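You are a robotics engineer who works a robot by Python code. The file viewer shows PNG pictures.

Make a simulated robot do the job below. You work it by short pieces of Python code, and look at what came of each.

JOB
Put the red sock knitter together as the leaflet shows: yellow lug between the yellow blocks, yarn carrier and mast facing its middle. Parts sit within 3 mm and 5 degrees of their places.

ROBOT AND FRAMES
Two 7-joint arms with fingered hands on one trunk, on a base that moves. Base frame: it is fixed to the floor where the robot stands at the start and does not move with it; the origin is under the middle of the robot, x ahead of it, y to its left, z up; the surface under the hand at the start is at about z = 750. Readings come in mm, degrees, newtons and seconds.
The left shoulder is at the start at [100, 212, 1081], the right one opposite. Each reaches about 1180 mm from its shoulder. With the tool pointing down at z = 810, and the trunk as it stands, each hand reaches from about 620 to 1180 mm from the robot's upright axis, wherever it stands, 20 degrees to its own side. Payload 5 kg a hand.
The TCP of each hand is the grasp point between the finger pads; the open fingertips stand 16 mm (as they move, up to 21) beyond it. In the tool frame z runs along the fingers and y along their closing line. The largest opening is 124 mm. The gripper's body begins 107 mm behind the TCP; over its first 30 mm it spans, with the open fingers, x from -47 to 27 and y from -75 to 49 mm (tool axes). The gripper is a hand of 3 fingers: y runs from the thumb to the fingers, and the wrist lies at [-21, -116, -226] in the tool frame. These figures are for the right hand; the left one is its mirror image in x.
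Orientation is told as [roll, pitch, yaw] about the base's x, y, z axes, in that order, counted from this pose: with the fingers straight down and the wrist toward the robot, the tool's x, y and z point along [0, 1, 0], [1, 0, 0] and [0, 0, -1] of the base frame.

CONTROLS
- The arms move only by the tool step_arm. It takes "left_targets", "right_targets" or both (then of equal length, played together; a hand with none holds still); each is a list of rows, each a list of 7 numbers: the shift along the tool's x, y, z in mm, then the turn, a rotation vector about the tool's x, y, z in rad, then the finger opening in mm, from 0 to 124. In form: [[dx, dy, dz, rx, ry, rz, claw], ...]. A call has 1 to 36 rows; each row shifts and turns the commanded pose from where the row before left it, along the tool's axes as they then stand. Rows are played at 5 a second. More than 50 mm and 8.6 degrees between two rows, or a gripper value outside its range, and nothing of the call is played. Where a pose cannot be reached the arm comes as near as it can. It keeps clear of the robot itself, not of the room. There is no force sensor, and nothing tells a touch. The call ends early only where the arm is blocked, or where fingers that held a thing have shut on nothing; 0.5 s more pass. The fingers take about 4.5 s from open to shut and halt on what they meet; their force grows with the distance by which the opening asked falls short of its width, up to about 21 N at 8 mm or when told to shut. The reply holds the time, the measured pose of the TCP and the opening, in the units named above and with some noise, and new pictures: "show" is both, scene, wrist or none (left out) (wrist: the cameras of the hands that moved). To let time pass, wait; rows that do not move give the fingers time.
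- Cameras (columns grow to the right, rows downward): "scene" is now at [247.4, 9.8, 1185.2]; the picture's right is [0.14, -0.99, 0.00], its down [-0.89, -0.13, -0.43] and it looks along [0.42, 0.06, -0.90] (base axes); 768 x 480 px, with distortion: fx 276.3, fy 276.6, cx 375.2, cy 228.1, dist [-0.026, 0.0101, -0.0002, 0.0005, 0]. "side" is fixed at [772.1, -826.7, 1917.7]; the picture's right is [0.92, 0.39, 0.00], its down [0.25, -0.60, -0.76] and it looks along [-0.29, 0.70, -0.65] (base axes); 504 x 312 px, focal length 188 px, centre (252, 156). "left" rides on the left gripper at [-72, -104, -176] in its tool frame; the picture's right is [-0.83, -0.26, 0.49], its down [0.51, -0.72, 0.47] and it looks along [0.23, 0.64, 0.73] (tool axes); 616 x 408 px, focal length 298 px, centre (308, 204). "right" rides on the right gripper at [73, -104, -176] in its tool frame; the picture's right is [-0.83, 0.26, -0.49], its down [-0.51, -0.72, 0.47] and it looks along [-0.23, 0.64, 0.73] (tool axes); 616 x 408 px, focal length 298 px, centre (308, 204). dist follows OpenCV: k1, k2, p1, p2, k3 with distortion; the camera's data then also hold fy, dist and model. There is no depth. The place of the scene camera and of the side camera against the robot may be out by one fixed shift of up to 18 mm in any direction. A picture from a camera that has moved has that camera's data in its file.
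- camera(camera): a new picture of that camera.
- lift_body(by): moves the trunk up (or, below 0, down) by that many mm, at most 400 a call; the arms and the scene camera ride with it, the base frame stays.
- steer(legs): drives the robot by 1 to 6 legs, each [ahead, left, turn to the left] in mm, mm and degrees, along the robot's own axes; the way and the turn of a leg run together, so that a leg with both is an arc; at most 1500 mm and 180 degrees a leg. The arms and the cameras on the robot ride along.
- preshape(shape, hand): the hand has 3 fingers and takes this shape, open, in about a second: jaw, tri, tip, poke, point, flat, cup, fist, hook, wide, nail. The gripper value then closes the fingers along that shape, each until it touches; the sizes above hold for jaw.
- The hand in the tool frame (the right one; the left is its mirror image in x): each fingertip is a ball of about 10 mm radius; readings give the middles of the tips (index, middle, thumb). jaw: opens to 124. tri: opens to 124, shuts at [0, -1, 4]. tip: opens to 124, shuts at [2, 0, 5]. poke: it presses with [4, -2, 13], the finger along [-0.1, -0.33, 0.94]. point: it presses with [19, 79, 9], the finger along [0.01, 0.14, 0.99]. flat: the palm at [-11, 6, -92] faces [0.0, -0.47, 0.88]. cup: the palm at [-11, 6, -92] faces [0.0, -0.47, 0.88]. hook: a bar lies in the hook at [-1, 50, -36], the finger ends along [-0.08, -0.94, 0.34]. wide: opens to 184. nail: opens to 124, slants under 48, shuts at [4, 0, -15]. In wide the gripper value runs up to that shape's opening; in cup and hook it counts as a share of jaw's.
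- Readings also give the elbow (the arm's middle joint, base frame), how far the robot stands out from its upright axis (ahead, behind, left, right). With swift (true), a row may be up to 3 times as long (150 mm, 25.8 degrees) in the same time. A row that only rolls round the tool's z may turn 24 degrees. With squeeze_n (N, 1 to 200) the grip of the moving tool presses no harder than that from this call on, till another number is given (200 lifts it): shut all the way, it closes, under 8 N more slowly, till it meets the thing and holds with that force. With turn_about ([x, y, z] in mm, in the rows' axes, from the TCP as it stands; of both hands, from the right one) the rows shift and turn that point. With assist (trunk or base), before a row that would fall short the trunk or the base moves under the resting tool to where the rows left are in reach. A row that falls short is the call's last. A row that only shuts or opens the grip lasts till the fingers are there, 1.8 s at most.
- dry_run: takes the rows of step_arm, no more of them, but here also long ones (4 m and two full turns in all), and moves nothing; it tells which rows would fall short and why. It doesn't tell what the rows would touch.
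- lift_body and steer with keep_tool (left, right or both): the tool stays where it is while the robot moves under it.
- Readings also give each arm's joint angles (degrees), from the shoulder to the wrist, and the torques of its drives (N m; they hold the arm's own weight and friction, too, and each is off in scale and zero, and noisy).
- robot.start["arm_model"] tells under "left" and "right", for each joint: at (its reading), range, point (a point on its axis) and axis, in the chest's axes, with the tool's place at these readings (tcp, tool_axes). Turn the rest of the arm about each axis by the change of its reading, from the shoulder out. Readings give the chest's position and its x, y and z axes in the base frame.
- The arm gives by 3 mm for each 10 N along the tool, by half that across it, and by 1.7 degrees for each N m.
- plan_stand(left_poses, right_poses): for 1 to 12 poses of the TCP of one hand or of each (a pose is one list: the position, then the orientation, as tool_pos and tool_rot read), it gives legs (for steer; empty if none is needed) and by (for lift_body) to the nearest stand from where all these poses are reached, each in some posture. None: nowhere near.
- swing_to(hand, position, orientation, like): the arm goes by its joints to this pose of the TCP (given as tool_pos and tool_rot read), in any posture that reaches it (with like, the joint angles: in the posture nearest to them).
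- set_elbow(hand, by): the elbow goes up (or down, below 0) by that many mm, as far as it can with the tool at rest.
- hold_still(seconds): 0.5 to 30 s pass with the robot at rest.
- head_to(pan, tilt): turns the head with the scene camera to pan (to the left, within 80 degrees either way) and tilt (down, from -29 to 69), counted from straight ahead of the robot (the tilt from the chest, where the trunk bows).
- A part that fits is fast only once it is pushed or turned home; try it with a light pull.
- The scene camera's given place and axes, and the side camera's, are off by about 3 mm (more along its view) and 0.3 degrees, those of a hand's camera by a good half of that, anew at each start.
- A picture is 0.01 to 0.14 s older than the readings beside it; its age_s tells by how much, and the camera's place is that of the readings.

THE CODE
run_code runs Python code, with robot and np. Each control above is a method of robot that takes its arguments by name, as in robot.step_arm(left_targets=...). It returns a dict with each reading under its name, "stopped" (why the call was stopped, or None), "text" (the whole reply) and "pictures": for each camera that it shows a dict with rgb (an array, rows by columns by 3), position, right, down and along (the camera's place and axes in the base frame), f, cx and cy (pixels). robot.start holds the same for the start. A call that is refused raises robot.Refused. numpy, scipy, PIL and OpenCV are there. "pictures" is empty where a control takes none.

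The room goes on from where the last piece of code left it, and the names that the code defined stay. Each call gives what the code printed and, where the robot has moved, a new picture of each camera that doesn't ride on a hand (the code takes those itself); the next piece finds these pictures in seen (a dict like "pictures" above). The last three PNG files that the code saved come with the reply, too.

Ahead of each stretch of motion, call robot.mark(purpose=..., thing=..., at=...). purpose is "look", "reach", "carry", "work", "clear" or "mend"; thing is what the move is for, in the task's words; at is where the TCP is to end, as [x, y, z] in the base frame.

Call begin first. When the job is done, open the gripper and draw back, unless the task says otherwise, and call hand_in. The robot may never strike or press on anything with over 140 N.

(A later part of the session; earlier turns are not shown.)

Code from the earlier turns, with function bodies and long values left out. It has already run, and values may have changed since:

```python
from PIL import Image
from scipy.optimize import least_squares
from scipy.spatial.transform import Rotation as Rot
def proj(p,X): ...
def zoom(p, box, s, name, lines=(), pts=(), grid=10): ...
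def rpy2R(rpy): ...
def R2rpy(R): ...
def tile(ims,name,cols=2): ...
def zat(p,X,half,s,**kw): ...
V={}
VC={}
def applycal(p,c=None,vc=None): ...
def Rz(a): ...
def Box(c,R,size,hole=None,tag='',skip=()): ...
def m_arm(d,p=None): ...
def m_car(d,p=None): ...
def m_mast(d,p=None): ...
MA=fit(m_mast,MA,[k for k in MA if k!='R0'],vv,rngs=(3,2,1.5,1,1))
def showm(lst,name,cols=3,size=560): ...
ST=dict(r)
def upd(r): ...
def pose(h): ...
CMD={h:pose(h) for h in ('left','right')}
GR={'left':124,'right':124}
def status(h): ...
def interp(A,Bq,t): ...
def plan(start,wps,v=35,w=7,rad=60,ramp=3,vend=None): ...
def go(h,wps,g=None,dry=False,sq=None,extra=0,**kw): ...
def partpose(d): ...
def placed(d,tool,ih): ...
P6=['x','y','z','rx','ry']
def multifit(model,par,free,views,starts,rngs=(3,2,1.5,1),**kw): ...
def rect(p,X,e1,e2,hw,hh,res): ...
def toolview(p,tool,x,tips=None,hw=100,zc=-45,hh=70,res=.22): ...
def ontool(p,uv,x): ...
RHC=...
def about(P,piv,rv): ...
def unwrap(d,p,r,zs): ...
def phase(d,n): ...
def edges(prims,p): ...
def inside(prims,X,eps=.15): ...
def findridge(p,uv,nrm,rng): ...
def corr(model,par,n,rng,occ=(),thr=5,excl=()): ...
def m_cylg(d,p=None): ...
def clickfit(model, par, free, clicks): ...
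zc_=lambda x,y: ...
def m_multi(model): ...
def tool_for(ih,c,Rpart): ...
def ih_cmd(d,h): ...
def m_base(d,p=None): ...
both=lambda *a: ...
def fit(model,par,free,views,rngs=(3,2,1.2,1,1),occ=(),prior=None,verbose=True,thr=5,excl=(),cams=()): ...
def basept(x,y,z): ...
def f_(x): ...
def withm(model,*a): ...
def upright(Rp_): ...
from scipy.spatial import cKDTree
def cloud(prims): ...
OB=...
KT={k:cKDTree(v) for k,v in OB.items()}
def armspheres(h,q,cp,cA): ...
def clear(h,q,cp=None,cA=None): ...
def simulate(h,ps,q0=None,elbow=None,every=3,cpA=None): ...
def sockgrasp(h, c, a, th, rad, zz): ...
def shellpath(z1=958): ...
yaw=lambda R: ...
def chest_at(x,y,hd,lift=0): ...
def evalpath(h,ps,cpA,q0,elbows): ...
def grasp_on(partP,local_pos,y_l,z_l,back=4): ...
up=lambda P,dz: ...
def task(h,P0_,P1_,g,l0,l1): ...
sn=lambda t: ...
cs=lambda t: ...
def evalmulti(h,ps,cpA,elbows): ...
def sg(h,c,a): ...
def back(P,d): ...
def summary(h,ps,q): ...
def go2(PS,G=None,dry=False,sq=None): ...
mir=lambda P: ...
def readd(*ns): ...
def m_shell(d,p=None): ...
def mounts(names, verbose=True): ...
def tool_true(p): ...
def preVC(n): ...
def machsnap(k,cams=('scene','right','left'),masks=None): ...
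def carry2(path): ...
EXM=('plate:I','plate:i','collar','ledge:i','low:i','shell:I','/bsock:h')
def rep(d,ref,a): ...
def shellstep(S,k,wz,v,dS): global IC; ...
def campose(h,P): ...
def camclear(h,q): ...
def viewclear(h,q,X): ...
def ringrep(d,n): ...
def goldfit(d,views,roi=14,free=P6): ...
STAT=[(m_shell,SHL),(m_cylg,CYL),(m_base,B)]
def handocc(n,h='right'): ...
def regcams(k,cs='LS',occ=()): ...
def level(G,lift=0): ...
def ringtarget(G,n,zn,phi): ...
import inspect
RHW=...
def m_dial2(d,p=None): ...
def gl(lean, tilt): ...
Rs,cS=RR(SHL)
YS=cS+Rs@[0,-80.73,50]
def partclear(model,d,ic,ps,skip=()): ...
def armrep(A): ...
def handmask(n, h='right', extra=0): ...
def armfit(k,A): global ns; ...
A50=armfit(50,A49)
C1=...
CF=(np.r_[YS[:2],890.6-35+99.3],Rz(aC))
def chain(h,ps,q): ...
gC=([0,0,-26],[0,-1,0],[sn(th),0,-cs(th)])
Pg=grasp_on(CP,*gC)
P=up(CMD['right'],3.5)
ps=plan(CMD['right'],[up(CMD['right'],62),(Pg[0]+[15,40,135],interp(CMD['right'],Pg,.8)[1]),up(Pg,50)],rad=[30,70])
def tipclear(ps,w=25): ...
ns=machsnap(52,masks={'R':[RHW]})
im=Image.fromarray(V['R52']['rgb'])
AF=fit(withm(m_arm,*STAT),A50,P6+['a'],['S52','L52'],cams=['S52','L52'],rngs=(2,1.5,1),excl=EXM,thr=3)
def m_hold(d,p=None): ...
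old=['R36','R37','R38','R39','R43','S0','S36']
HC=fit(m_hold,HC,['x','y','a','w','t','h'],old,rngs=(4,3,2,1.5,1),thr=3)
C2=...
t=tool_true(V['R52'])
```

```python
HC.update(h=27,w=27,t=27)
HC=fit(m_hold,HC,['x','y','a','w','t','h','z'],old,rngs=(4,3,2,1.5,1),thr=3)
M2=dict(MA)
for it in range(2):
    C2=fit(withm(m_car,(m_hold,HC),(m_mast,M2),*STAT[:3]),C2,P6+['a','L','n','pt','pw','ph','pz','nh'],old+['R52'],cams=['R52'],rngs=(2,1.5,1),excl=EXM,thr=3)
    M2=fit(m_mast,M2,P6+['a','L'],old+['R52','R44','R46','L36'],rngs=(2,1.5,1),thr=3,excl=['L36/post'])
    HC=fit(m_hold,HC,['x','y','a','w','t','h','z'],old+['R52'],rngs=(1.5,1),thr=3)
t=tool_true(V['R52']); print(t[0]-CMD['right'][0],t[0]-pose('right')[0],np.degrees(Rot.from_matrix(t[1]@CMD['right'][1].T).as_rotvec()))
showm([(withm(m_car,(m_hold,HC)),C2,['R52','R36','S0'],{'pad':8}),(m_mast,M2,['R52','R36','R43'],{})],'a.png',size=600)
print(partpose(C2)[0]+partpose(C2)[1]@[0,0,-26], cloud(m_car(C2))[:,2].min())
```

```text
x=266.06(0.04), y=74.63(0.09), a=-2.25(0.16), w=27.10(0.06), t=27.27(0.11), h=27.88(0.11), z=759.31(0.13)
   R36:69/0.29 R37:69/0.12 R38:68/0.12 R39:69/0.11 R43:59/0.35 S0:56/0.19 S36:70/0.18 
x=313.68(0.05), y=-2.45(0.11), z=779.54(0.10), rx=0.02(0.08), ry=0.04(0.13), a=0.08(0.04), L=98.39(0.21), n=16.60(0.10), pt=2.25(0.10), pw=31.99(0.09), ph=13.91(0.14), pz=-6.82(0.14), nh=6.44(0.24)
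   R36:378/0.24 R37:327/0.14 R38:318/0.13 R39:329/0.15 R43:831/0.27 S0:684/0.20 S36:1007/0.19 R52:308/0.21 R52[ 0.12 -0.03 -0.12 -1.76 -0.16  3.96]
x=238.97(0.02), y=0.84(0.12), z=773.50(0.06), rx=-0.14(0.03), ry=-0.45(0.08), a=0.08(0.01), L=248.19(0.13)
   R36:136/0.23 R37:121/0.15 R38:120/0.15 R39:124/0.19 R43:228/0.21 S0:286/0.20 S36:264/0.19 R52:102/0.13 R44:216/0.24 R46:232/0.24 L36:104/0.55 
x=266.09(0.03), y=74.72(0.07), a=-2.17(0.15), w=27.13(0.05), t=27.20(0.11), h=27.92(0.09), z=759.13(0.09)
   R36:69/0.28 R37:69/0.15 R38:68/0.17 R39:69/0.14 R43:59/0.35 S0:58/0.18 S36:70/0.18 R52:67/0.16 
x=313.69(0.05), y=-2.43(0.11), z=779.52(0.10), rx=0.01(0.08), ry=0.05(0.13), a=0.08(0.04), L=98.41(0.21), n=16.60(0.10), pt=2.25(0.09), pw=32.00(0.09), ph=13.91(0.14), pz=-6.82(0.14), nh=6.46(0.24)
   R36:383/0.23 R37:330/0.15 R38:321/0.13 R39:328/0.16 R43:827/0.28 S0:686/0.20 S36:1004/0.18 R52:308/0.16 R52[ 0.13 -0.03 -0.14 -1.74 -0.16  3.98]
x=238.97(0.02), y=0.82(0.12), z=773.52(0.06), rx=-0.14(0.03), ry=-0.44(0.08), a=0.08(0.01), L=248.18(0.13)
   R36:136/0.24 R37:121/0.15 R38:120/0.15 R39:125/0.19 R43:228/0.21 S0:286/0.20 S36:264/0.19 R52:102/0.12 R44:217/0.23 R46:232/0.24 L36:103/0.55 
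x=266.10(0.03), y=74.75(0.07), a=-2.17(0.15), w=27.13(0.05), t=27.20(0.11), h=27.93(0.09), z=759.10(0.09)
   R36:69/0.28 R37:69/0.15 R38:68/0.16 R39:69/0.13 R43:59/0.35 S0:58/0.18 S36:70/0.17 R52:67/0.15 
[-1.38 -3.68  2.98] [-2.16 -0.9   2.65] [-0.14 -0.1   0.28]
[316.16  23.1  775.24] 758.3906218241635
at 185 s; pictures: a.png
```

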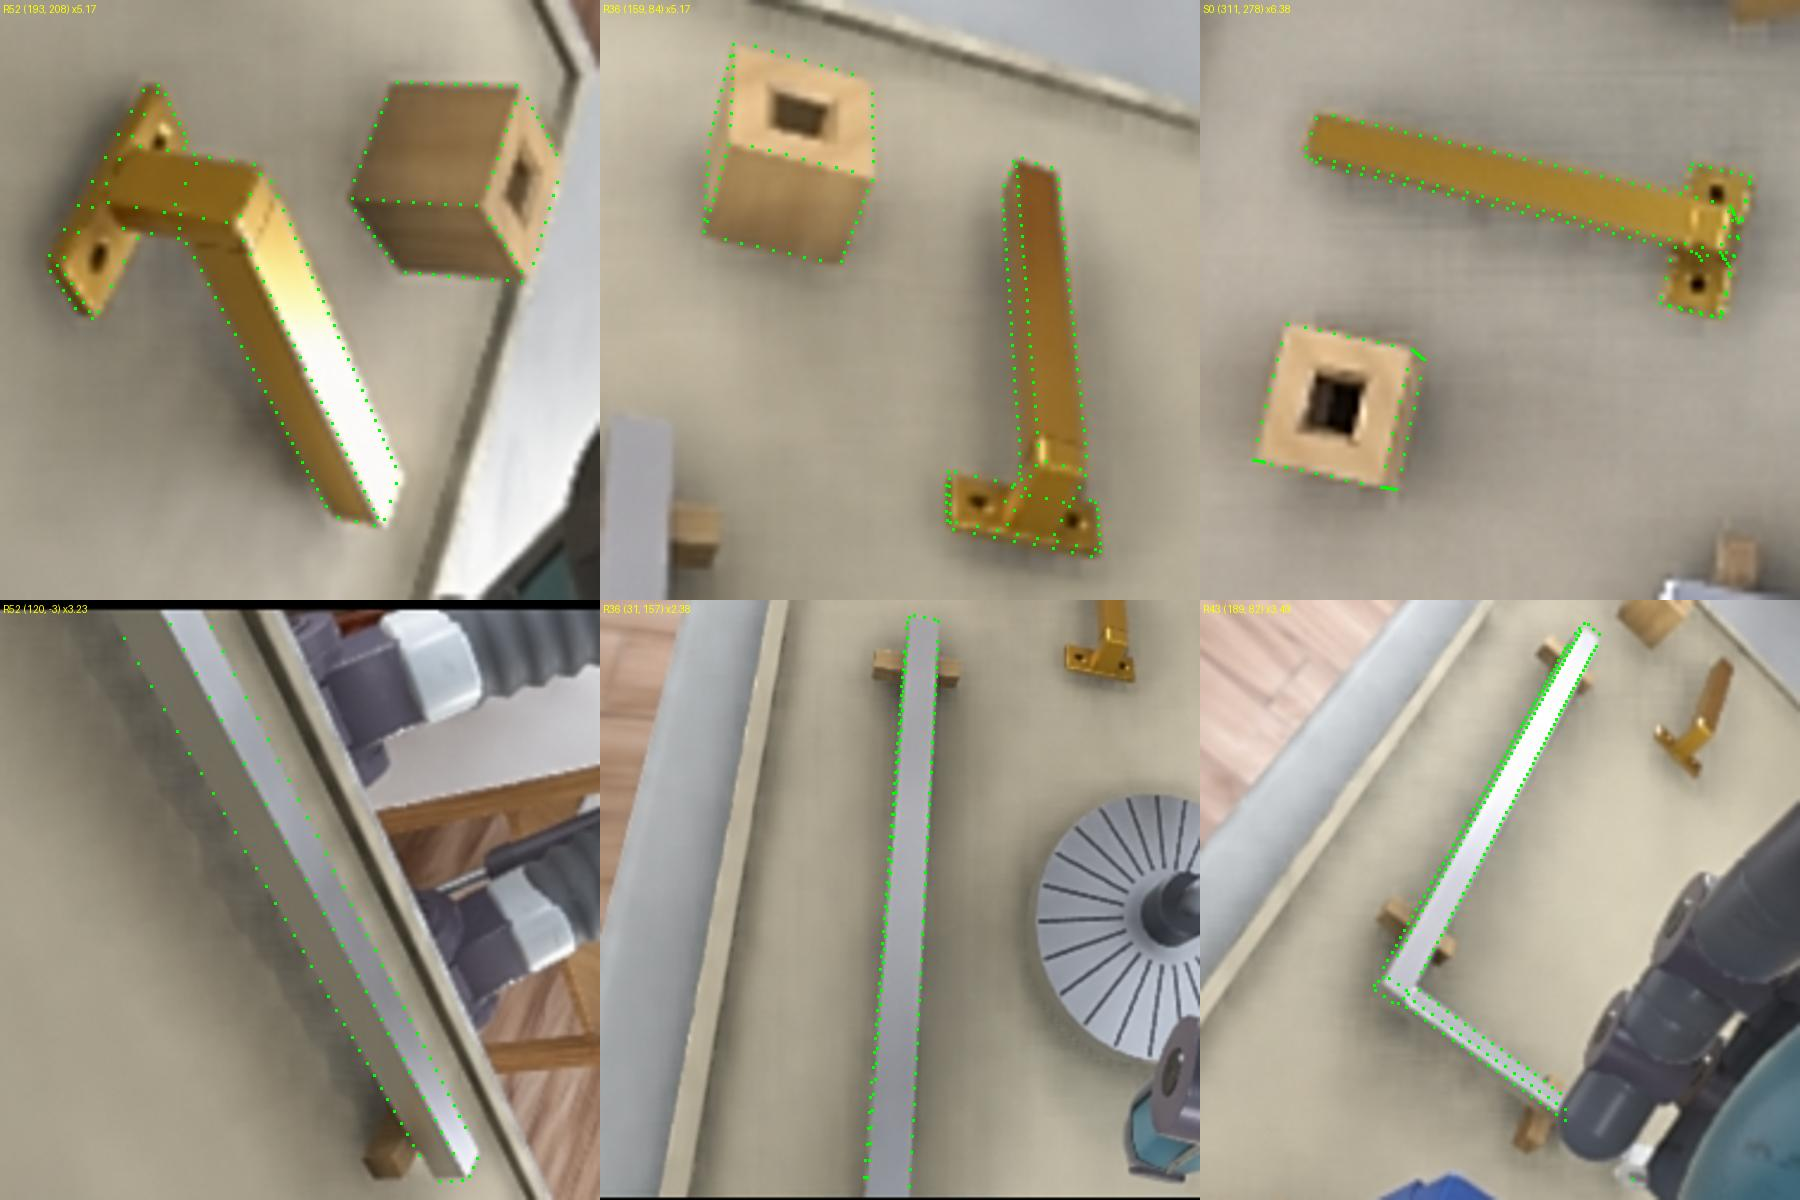

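```python
CMD['right']=(t[0],Rz(.25)@CMD['right'][1])
CP=partpose(C2); Pg=grasp_on(CP,*gC); Pg=(Pg[0]-Pg[1]@[.7,-.5,0],Pg[1])
n=15; s=np.sin(np.linspace(0,np.pi/2,n+1)[1:])**2
ps=[interp(CMD['right'],Pg,x) for x in s]
go2({'right':ps},{'right':list(np.linspace(108,26,n))})
ns=machsnap(53)
fit(withm(m_car,(m_hold,HC),(m_mast,M2)),C2,[],['R53'],cams=['R53'],rngs=(4,3,2,1.5,1),excl=EXM,thr=3); regcams(53,'LS')
t=tool_true(V['R53']); c,Ra=CP
tips=[t[0]+t[1]@np.array(x) for x in ST['right_fingertips']]; print([Ra.T@(x-c) for x in tips], t[0]-CMD['right'][0])
tile([zat(V[n],Pg[0],h,s_,grid=0,pts=tips) for n,h,s_ in (('S53',35,8),('R53',93,3),('L53',28,10))],'a.png',3)
```

```text
right t 188.6 stop None pos [316.3  23.  776.5] rot [-43.3, 0.1, 174.4] w 26.4 | meas-cmd [ 0.85  2.09 -2.13] [-0.25 -0.12 -0.07]
   tips [[1.6, 21.0, 5.4], [-13.2, -3.8, -57.6], [0.1, -23.5, 2.1]] q [76.9, 42.9, -74.6, 85.9, 119.4, -83.0, -157.3] elbow [80.6, -392.4, 1062.0] tq [23.67, -4.04, 12.44, 5.62, 1.57, -0.27, 0.4]
   R53:169/0.14 R53[ 0.03  0.07  0.05 -0.3  -0.09  3.16]
   L53:757/0.23 S53:740/0.24 L53[-0.19  0.05  0.02 -1.15 -1.61 -0.95] S53[-0.01 -0.01  0.01  0.   -0.05 -0.47]
[array([  2.24, -21.24, -28.08]), array([-47.65,   3.65,  13.08]), array([ -0.9 ,  23.26, -26.4 ])] [ 0.4   1.38 -0.93]
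at 189 s; pictures: scene, side, a.png
```

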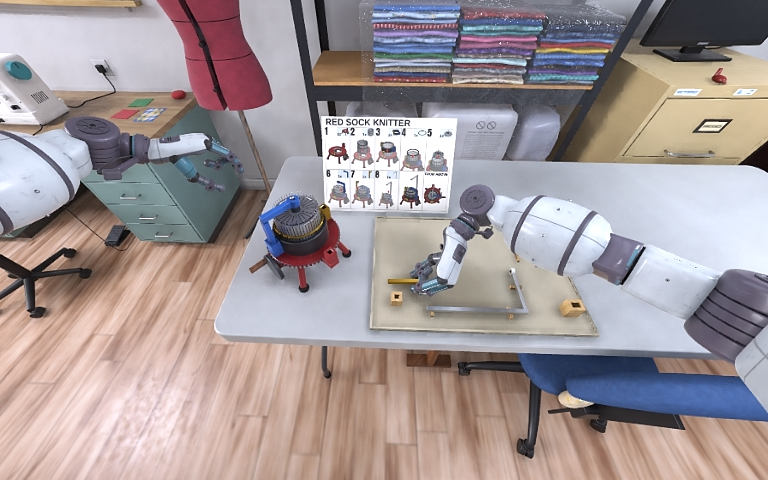

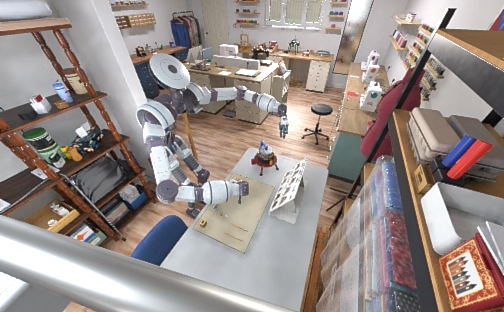

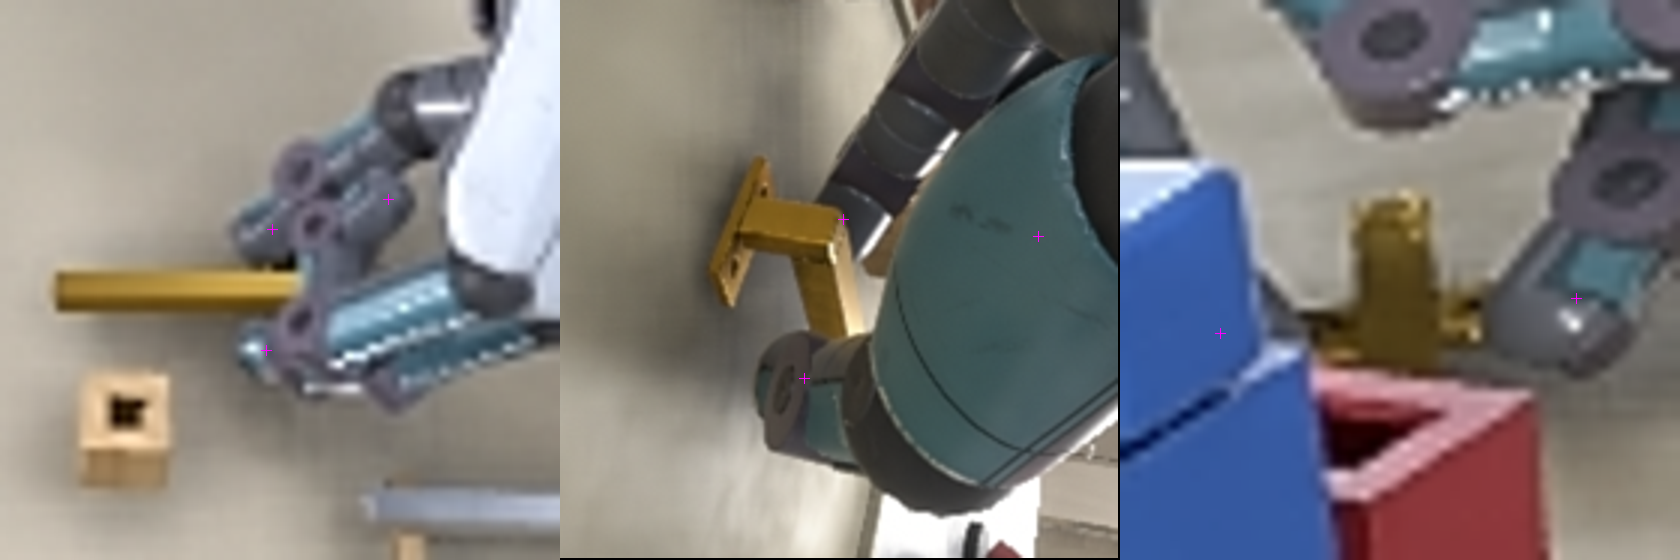

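```python
P=(CMD['right'][0]+CP[1]@[-1.6,-.4,0],CMD['right'][1])
go2({'right':[P,P]},{'right':[21,0]},sq=200)
ns=machsnap(54,masks={'R':[RHC]})
for c_ in 'LS': handmask(c_+'54')
C54=fit(withm(m_car,(m_hold,HC),(m_mast,M2)),C2,P6+['a'],['R54','S54'],cams=['R54'],rngs=(4,3,2,1.5,1),excl=EXM,thr=3)
t=tool_true(V['R54']); c,Ra=partpose(C54)
tips=[t[0]+t[1]@np.array(x) for x in ST['right_fingertips']]; print([Ra.T@(x-c) for x in tips], t[0]-CMD['right'][0])
tile([zat(V[n],Pg[0],h,s_,grid=0,pts=tips) for n,h,s_ in (('S54',35,8),('R54',93,3),('L54',28,10))],'a.png',3)
```

```text
right t 190.8 stop None pos [317.3  22.8 776.9] rot [-43.3, 0.0, 174.3] w 5.8 | meas-cmd [ 2.23  1.59 -3.31] [-0.24 -0.02 -0.17]
   tips [[3.4, 9.1, 5.3], [-13.1, -4.3, -69.3], [-4.7, -13.0, 1.4]] q [76.9, 43.0, -74.5, 86.1, 119.5, -83.0, -157.1] elbow [78.0, -390.4, 1063.2] tq [23.7, -4.76, 12.93, 5.16, 1.63, -0.23, 0.29]
x=308.79(0.35), y=2.85(0.27), z=775.33(0.29), rx=3.54(0.29), ry=1.42(1.08), a=-2.23(0.37)
   R54:72/0.18 S54:375/0.20 R54[-0.    0.05 -0.06 -2.54  1.66  0.98]
[array([  0.54,  -5.3 , -21.65]), array([-60.99,   7.62,  23.77]), array([ -8.9 ,  16.39, -24.75])] [ 0.24  1.61 -1.4 ]
at 191 s; pictures: scene, side, a.png
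```

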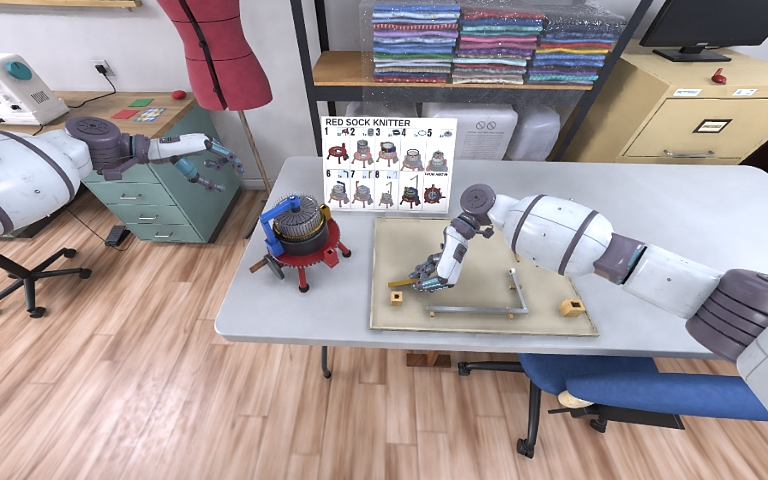

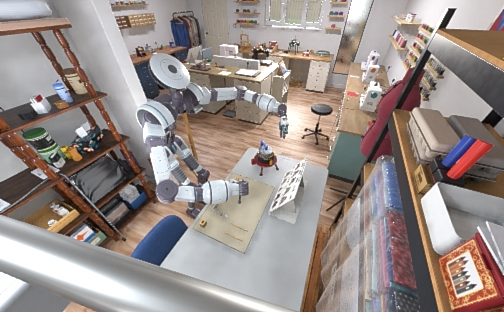

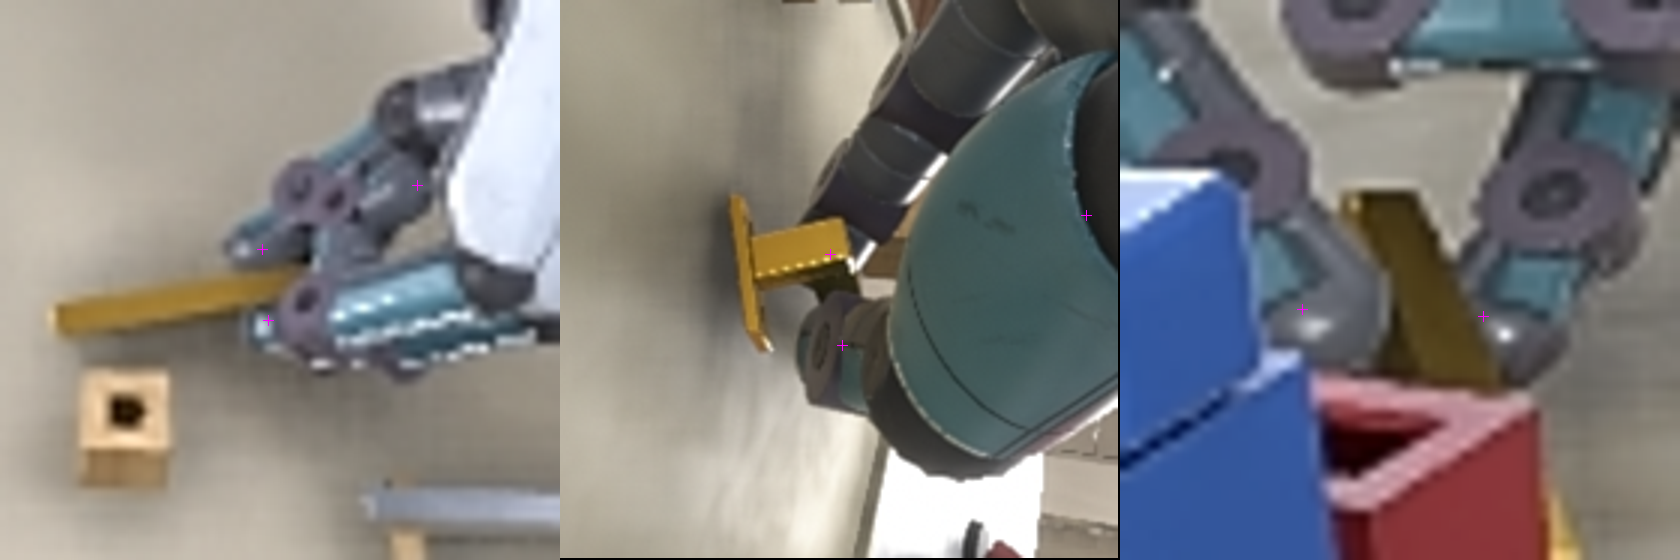

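```python
tile([zoom(V['R54'],(245,205,335,295),9,None),zoom(V['S54'],(380,255,440,305),14,None),zoom(V['L54'],(555,110,610,160),15,None)],'a.png',3)
```

```text
at 191 s; pictures: none, as the robot has not moved
```

```python
tile([zoom(V['R54'],(245,205,335,295),8,None),zoom(V['S54'],(380,250,440,310),12,None),zoom(V['L54'],(555,110,615,170),12,None)],'z54.png',3)
```

```text
at 191 s; pictures: none, as the robot has not moved
```

```python
import os; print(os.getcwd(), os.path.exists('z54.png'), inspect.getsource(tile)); print(os.path.getsize('z54.png'), Image.open('z54.png').size)
tile([zoom(V['R54'],(245,205,335,295),7,None),zoom(V['S54'],(380,250,443,313),10,None),zoom(V['L54'],(552,107,615,170),10,None)],'z54b.png',3)
```

```text
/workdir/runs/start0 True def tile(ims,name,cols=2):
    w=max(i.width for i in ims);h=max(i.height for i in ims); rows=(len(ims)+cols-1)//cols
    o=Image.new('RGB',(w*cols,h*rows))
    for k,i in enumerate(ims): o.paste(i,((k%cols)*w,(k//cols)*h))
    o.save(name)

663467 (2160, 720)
at 191 s; pictures: z54b.png
```

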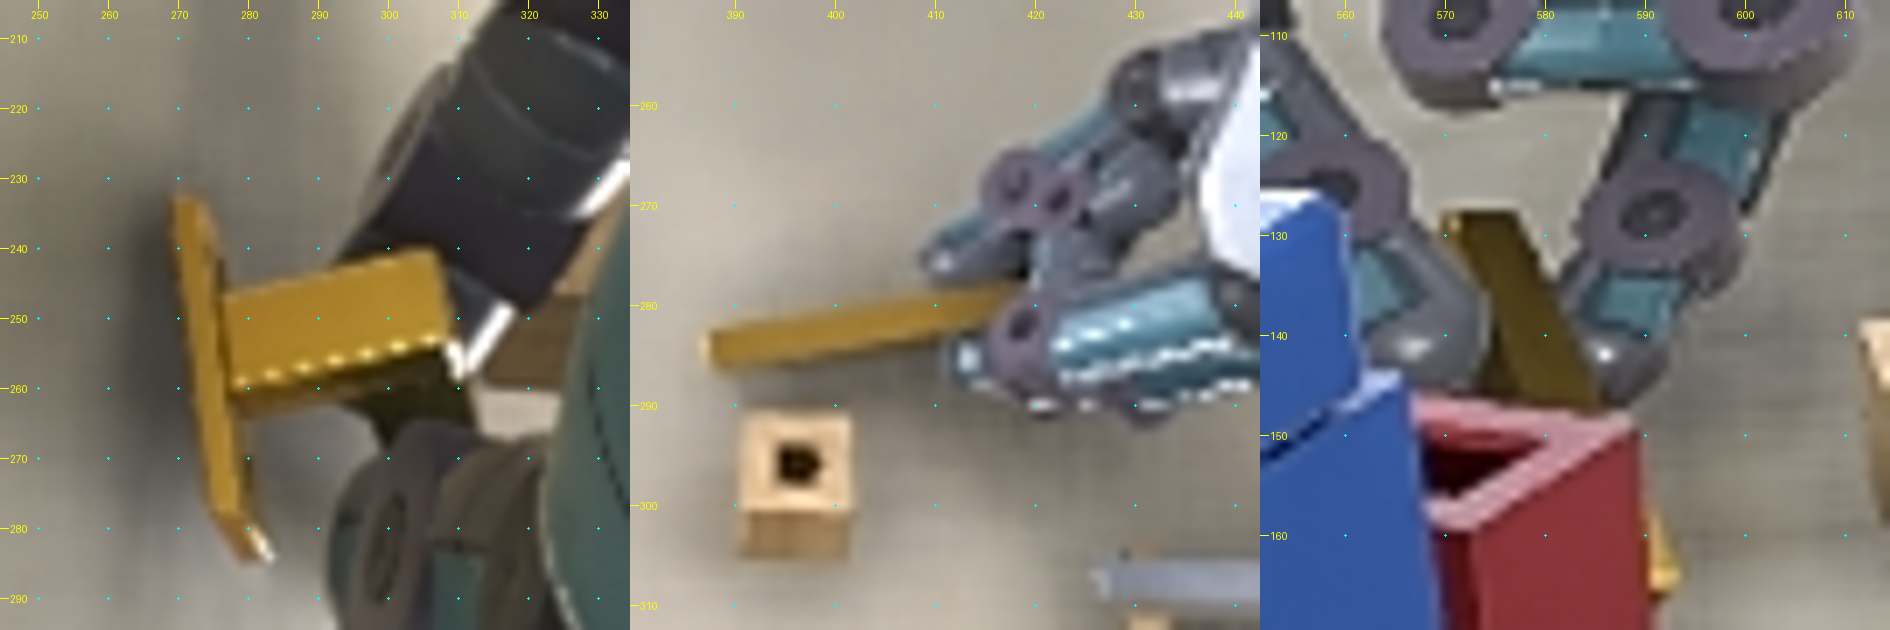

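```python
def pnp(d,obs):
    fr=P6+['a']
    def res(x):
        e=dict(d); e.update(zip(fr,x)); c,Ra=partpose(e)
        return np.concatenate([proj(V[n],c+Ra@np.array(X,float))[0]-uv for n,X,uv in obs])
    s=least_squares(res,[d[k] for k in fr]); e=dict(d); e.update(zip(fr,s.x)); print('pnp',s.x,np.abs(s.fun).max()); return e
regcams(54,'LS')
VC['R54']=np.array([0,0,0,-1.2,0.5,2.8]); applycal(V['R54'])
C54=pnp(C2,[('R54',(-5,-5,0),(306.3,240.3)),('R54',(-5,5,0),(308.7,252.8)),('R54',(16.6,-5,0),(276.5,246.7)),('R54',(16.6,5,0),(278,259.5)),('R54',(18.85,-16,0),(269.2,232.7)),('R54',(18.85,16,0),(275,278.3)),('R54',(16.6,16,-14),(283.5,284)),
 ('S54',(0,0,-98.4),(387.3,284.8)),('L54',(-5,5,0),(571.2,127.7)),('L54',(-5,-5,0),(577.2,127.7)),('L54',(-5,-5,-98.4),(593.3,164))])
C54=fit(withm(m_car,(m_hold,HC),(m_mast,M2),*STAT),C54,P6+['a'],['R54','S54','L54'],cams=['R54'],rngs=(2,1.5,1),excl=EXM,thr=3)
t=tool_true(V['R54']); c,Ra=partpose(C54)
tips=[t[0]+t[1]@np.array(x) for x in ST['right_fingertips']]; print([Ra.T@(x-c) for x in tips], t[0]-CMD['right'][0]); print(t[1].T@Ra)
print('lowest',cloud(m_car(C54)[:1])[:,2].min(),cloud(m_car(C54)[2:])[:,2].min())
showm([(m_car,C54,['R54','S54','L54'],{'pad':12})],'a.png',size=600)
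```

```text
L54:735/0.22 S54:735/0.24 L54[-0.18  0.16  0.01 -2.81 -0.73 -1.06] S54[-0.04 -0.01  0.03 -0.72  0.22 -0.1 ]
pnp [317.15  -0.14 783.53   0.84 -22.6   12.97] 1.4927143317904665
x=317.07(0.13), y=-1.30(0.18), z=784.27(0.14), rx=-1.15(0.23), ry=-23.72(0.25), a=13.34(0.16)
   R54:221/0.20 S54:1163/0.22 L54:818/0.23 R54[-0.15  0.16 -0.29 -2.57  2.39  3.  ]
[array([ -0.35, -10.47, -28.56]), array([-47.5 ,  19.04,  25.51]), array([  1.37,  13.25, -26.67])] [-0.15  1.92  0.02]
[[ 0.71 -0.44  0.55]
 [-0.44 -0.89 -0.14]
 [ 0.55 -0.14 -0.82]]
lowest 755.8758740442862 758.0785644474242
at 191 s; pictures: a.png
```

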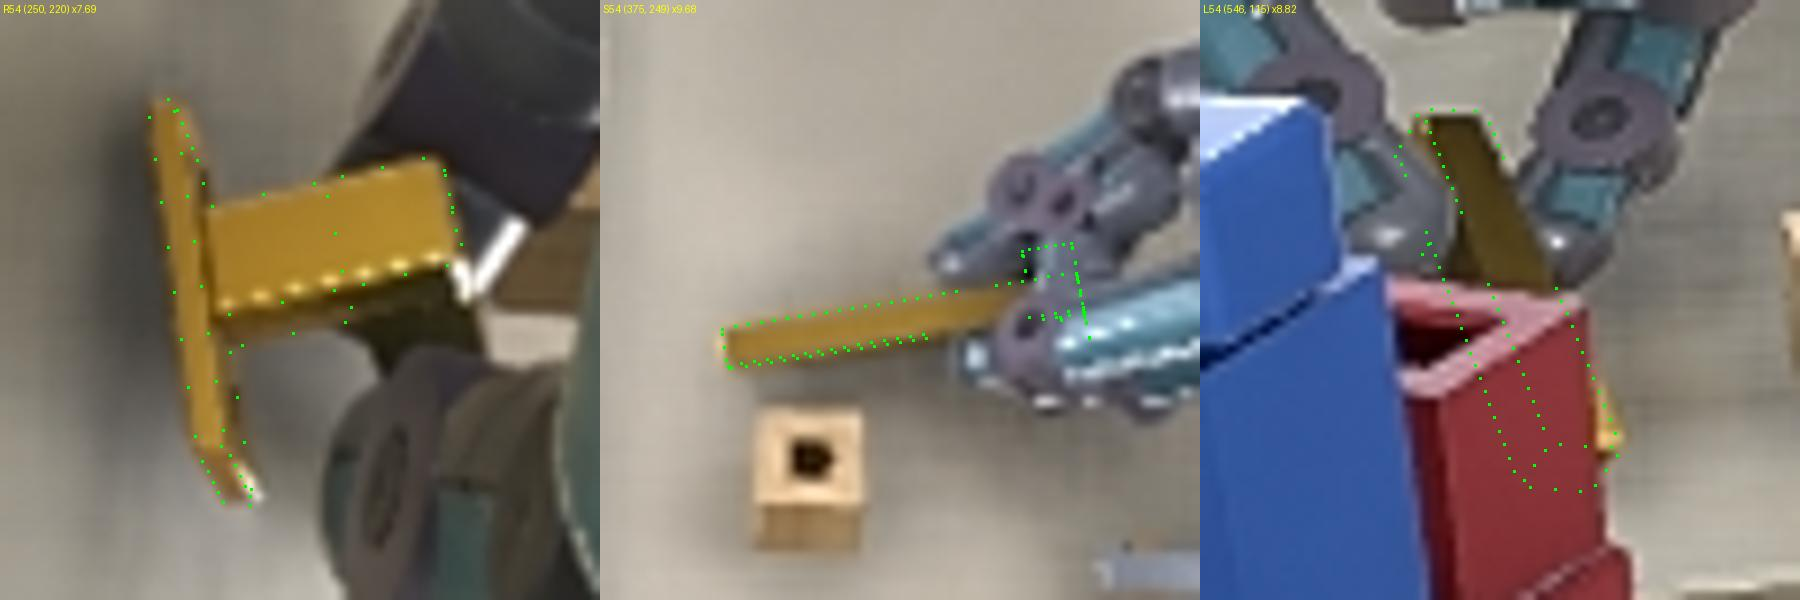

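```python
cpA=(np.array(ST['chest position']),ST['chest axes']); q0=np.array(ST['right_joint angles'])
OB['car']=cloud(m_hold(HC)); KT['car']=cKDTree(OB['car'])
ic=ih_cmd(C54,'right')
Pp=tool_for(ic,CF[0],CF[1]); print(Pp[0],R2rpy(Pp[1]))
P0c=CMD['right']
for mid in ([-30,0,115],[-30,0,105],[-25,5,100]):
    ps2=plan(P0c,[up(P0c,40),(P0c[0]+[50,70,170],rpy2R(mid)),up(Pp,85),up(Pp,45),Pp],rad=[20,150,30,5]); q2,s2=chain('right',ps2,q0)
    print('    ',mid,len(ps2),s2)
robot.mark(purpose='carry',thing='yarn carrier',at=[float(x) for x in Pp[0]])
go('right',[up(P0c,25)],v=10,ramp=2)
ns=machsnap(55,masks={'R':[RHC]})
for c_ in 'LS': handmask(c_+'55')
d=placed(C54,CMD['right'],ic)
showm([(m_car,d,['R55','S55','L55'],{'pad':22})],'a.png',size=600)
```

```text
[478.79 272.23 931.98] [33.43  8.32 21.31]
     [-30, 0, 115] 31 m(16, 7, 0) c(61, 'machine', 22, 30) cam(47, 7) el[ 201. -260. 1141.] q[ 95.  25. -82.  87.  75. -47.  52.]
     [-30, 0, 105] 31 m(16, 7, 0) c(61, 'machine', 22, 30) cam(50, 6) el[ 194. -256. 1114.] q[ 91.  24. -76.  87.  72. -51.  51.]
     [-25, 5, 100] 32 m(16, 7, 0) c(61, 'machine', 22, 31) cam(46, 8) el[ 193. -255. 1110.] q[ 91.  24. -75.  87.  72. -52.  51.]
right t 192.3 stop None pos [316.8  24.1 802.2] rot [-43.2, 0.1, 174.3] w 4.9 | meas-cmd [ 1.73  2.89 -3.01] [-0.35 -0.11 -0.17]
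   tips [[5.7, 9.8, 5.7], [-12.2, -3.7, -70.7], [-1.0, -14.2, 3.3]] q [77.8, 43.9, -73.4, 88.4, 119.9, -83.7, -154.8] elbow [79.9, -397.1, 1071.3] tq [23.38, -4.39, 13.58, 5.0, 1.84, -0.25, 0.27]
at 192 s; pictures: scene, side, a.png
```

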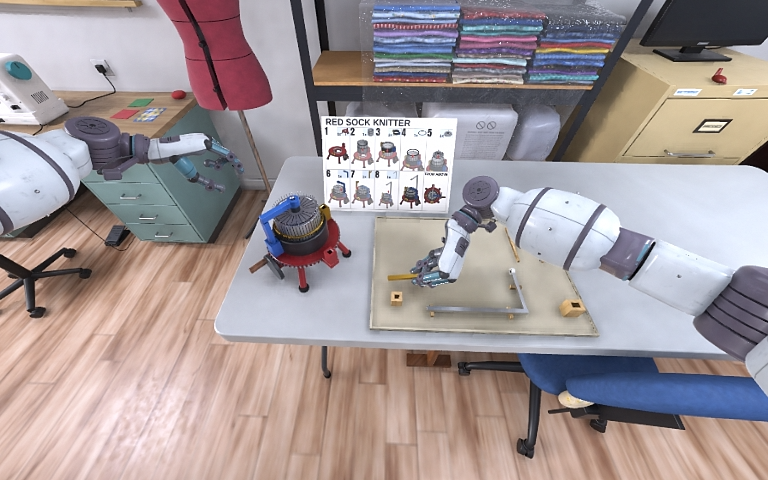

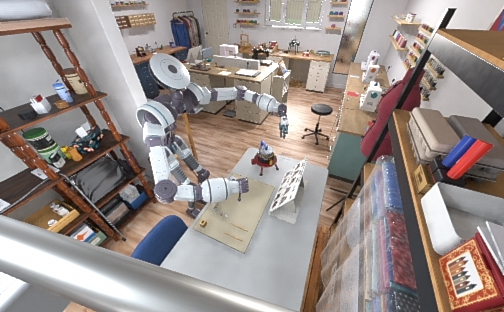

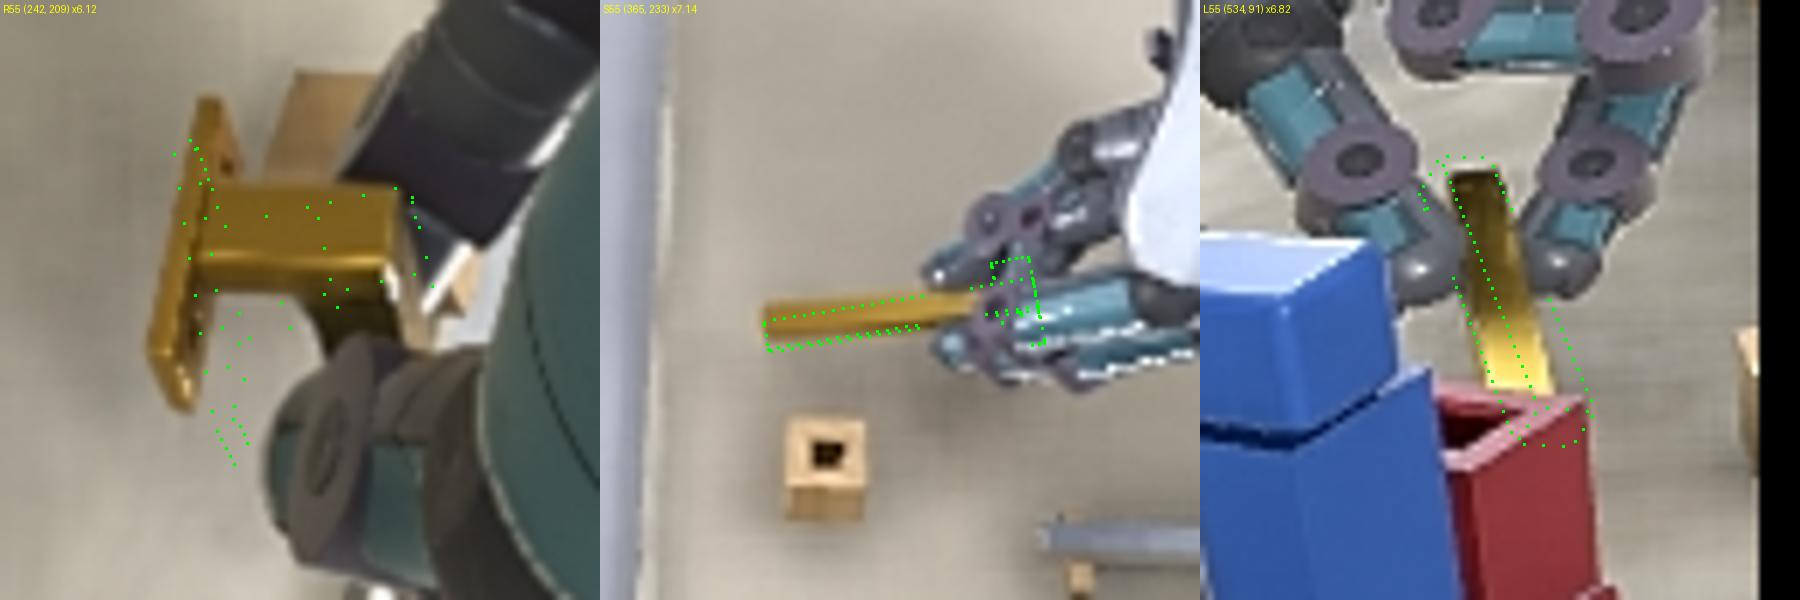

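```python
def px(o,s,x,y): return (o[0]+(x+.5)/s-.5,o[1]+(y+.5)/s-.5)
regcams(55,'LS')
VC['R55']=np.array([0,0.05,-.1,-1.8,1.0,2.8]); applycal(V['R55'])
fit(both((m_mast,M2),*STAT[:3]),{},[],['R55'],cams=['R55'],rngs=(3,2,1.5,1),excl=EXM,thr=3)
o=(242,209);s=6.12
C55=pnp(d,[('R55',(-5,-5,0),px(o,s,396,188)),('R55',(-5,5,0),px(o,s,386,264)),('R55',(16.6,-5,0),px(o,s,212,180)),('R55',(16.6,5,0),px(o,s,197,255)),('R55',(18.85,-16,0),px(o,s,198,97)),('R55',(18.85,16,0),px(o,s,147,355)),('R55',(16.6,16,-14),px(o,s,192,410)),
 ('S55',(0,0,-98.4),px((365,233),7.14,164,323)),('L55',(-5,5,0),px((534,91),6.82,252,170)),('L55',(-5,-5,0),px((534,91),6.82,298,168))])
C55=fit(withm(m_car,(m_mast,M2),*STAT),C55,P6+['a'],['R55','S55','L55'],cams=['R55'],rngs=(2,1.5,1),excl=EXM,thr=3)
t=tool_true(V['R55']); c,Ra=partpose(C55)
tips=[t[0]+t[1]@np.array(x) for x in ST['right_fingertips']]; print([Ra.T@(x-c) for x in tips], t[0]-CMD['right'][0]); print(t[1].T@Ra)
showm([(m_car,C55,['R55','S55','L55'],{'pad':12})],'a.png',size=600)
ic=ih_cmd(C55,'right'); q0=np.array(ST['right_joint angles'])
Pp=tool_for(ic,CF[0],CF[1]); print(Pp[0],R2rpy(Pp[1]))
P0c=CMD['right']
for mid in ([-30,0,115],[-30,0,105]):
    ps2=plan(P0c,[up(P0c,40),(P0c[0]+[50,70,165],rpy2R(mid)),up(Pp,100),up(Pp,70)],rad=[25,150,25]); q2,s2=chain('right',ps2,q0)
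    print('    ',mid,len(ps2),s2,partclear(m_car,C55,ic,ps2))
```

```text
L55:751/0.21 S55:745/0.24 L55[-0.18  0.14  0.03 -1.91 -1.02 -1.36] S55[-0.01 -0.01  0.01  0.01 -0.1  -0.52]
   R55:193/0.15 R55[-0.07  0.12 -0.12 -1.45  2.66  2.59]
pnp [314.28  -0.34 806.25   3.04  15.84  -8.24] 1.5523931698854767
x=314.65(0.12), y=-0.44(0.20), z=806.30(0.14), rx=2.33(0.22), ry=15.47(0.28), a=-8.62(0.12)
   R55:267/0.19 S55:1109/0.22 L55:846/0.23 R55[-0.11  0.1  -0.15 -1.11  2.42  2.61]
[array([  3.34, -11.7 , -26.13]), array([-53.12,   7.84,  26.5 ]), array([  0.27,  13.13, -26.73])] [-0.79  2.7  -0.98]
[[ 0.8  -0.16  0.58]
 [-0.15 -0.99 -0.05]
 [ 0.58 -0.04 -0.81]]
[480.02 270.61 933.47] [34.84  3.26 38.51]
     [-30, 0, 115] 27 m(18, 7, 0) c(87, 'table', 22, 0) cam(44, 7) el[ 214. -258. 1184.] q[101.  25. -82.  82.  99. -48.  23.] [26, 40, 60, 76, 86, 98, 109, 113, 118, 122, 122, 122, 118, 113, 106, 97, 88, 79, 69, 60, 50, 41, 33, 24, 19, 17, 17]
     [-30, 0, 105] 28 m(18, 7, 0) c(86, 'table', 22, 0) cam(48, 7) el[ 210. -254. 1163.] q[ 98.  24. -77.  82.  95. -51.  23.] [26, 40, 58, 73, 81, 90, 101, 114, 120, 125, 128, 129, 129, 127, 123, 116, 106, 96, 86, 75, 64, 54, 44, 34, 25, 19, 17, 17]
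at 192 s; pictures: a.png
```

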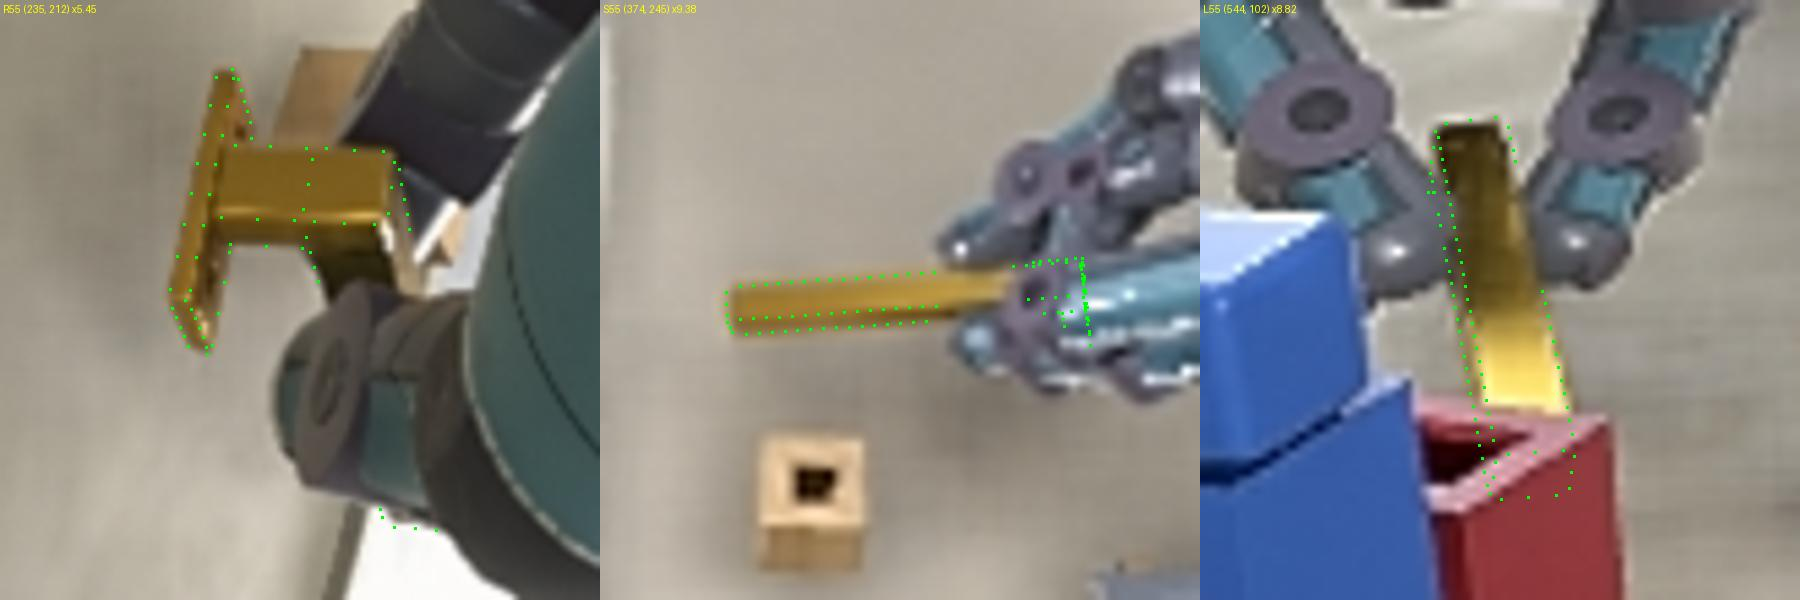

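```python
out_=Rs@[0,-1,0]
ps2=plan(P0c,[up(P0c,40),(P0c[0]+[50,70,165],rpy2R([-30,0,108])),(up(Pp,92)[0]+12*out_,Pp[1]),up(Pp,62)],rad=[25,150,25])
if go2({'right':ps2},dry=True):
    go2({'right':ps2})
    ns=machsnap(56,masks={'R':[RHC]})
    for c_ in 'LS': handmask(c_+'56')
    d=placed(C55,CMD['right'],ic)
    regcams(56,'LSR',occ=m_car(d))
    showm([(m_car,d,['R56','S56','L56'],{'box':(np.r_[YS[:2],950],85)})],'a.png',size=640)
```

```text
28 rows: every row is in reach
right fingertips at the last pose, as now bent (base frame): [[486.0, 284.0, 991.0], [514.0, 232.0, 1044.0], [472.0, 265.0, 991.0]]
right t 198.4 stop None pos [481.5 273.2 993.3] rot [34.8, 3.3, 38.2] w 5.2 | meas-cmd [ 1.48  2.59 -2.17] [-0.06  0.01 -0.31]
   tips [[4.9, 11.6, 5.6], [-12.2, -3.7, -70.7], [2.4, -12.8, 3.2]] q [98.6, 24.2, -80.1, 81.1, 96.9, -49.0, 22.6] elbow [212.4, -253.1, 1170.1] tq [32.01, -10.99, 15.27, 3.04, 0.81, 0.99, 0.31]
   L56:746/0.22 S56:734/0.21 R56:627/0.29 L56[-0.08  0.02  0.05 -0.78 -0.   -0.9 ] S56[-0.01 -0.01  0.01 -0.03 -0.13 -0.49] R56[-0.11  0.01 -0.03  2.08  0.29 -0.98]
at 198 s; pictures: scene, side, a.png
```

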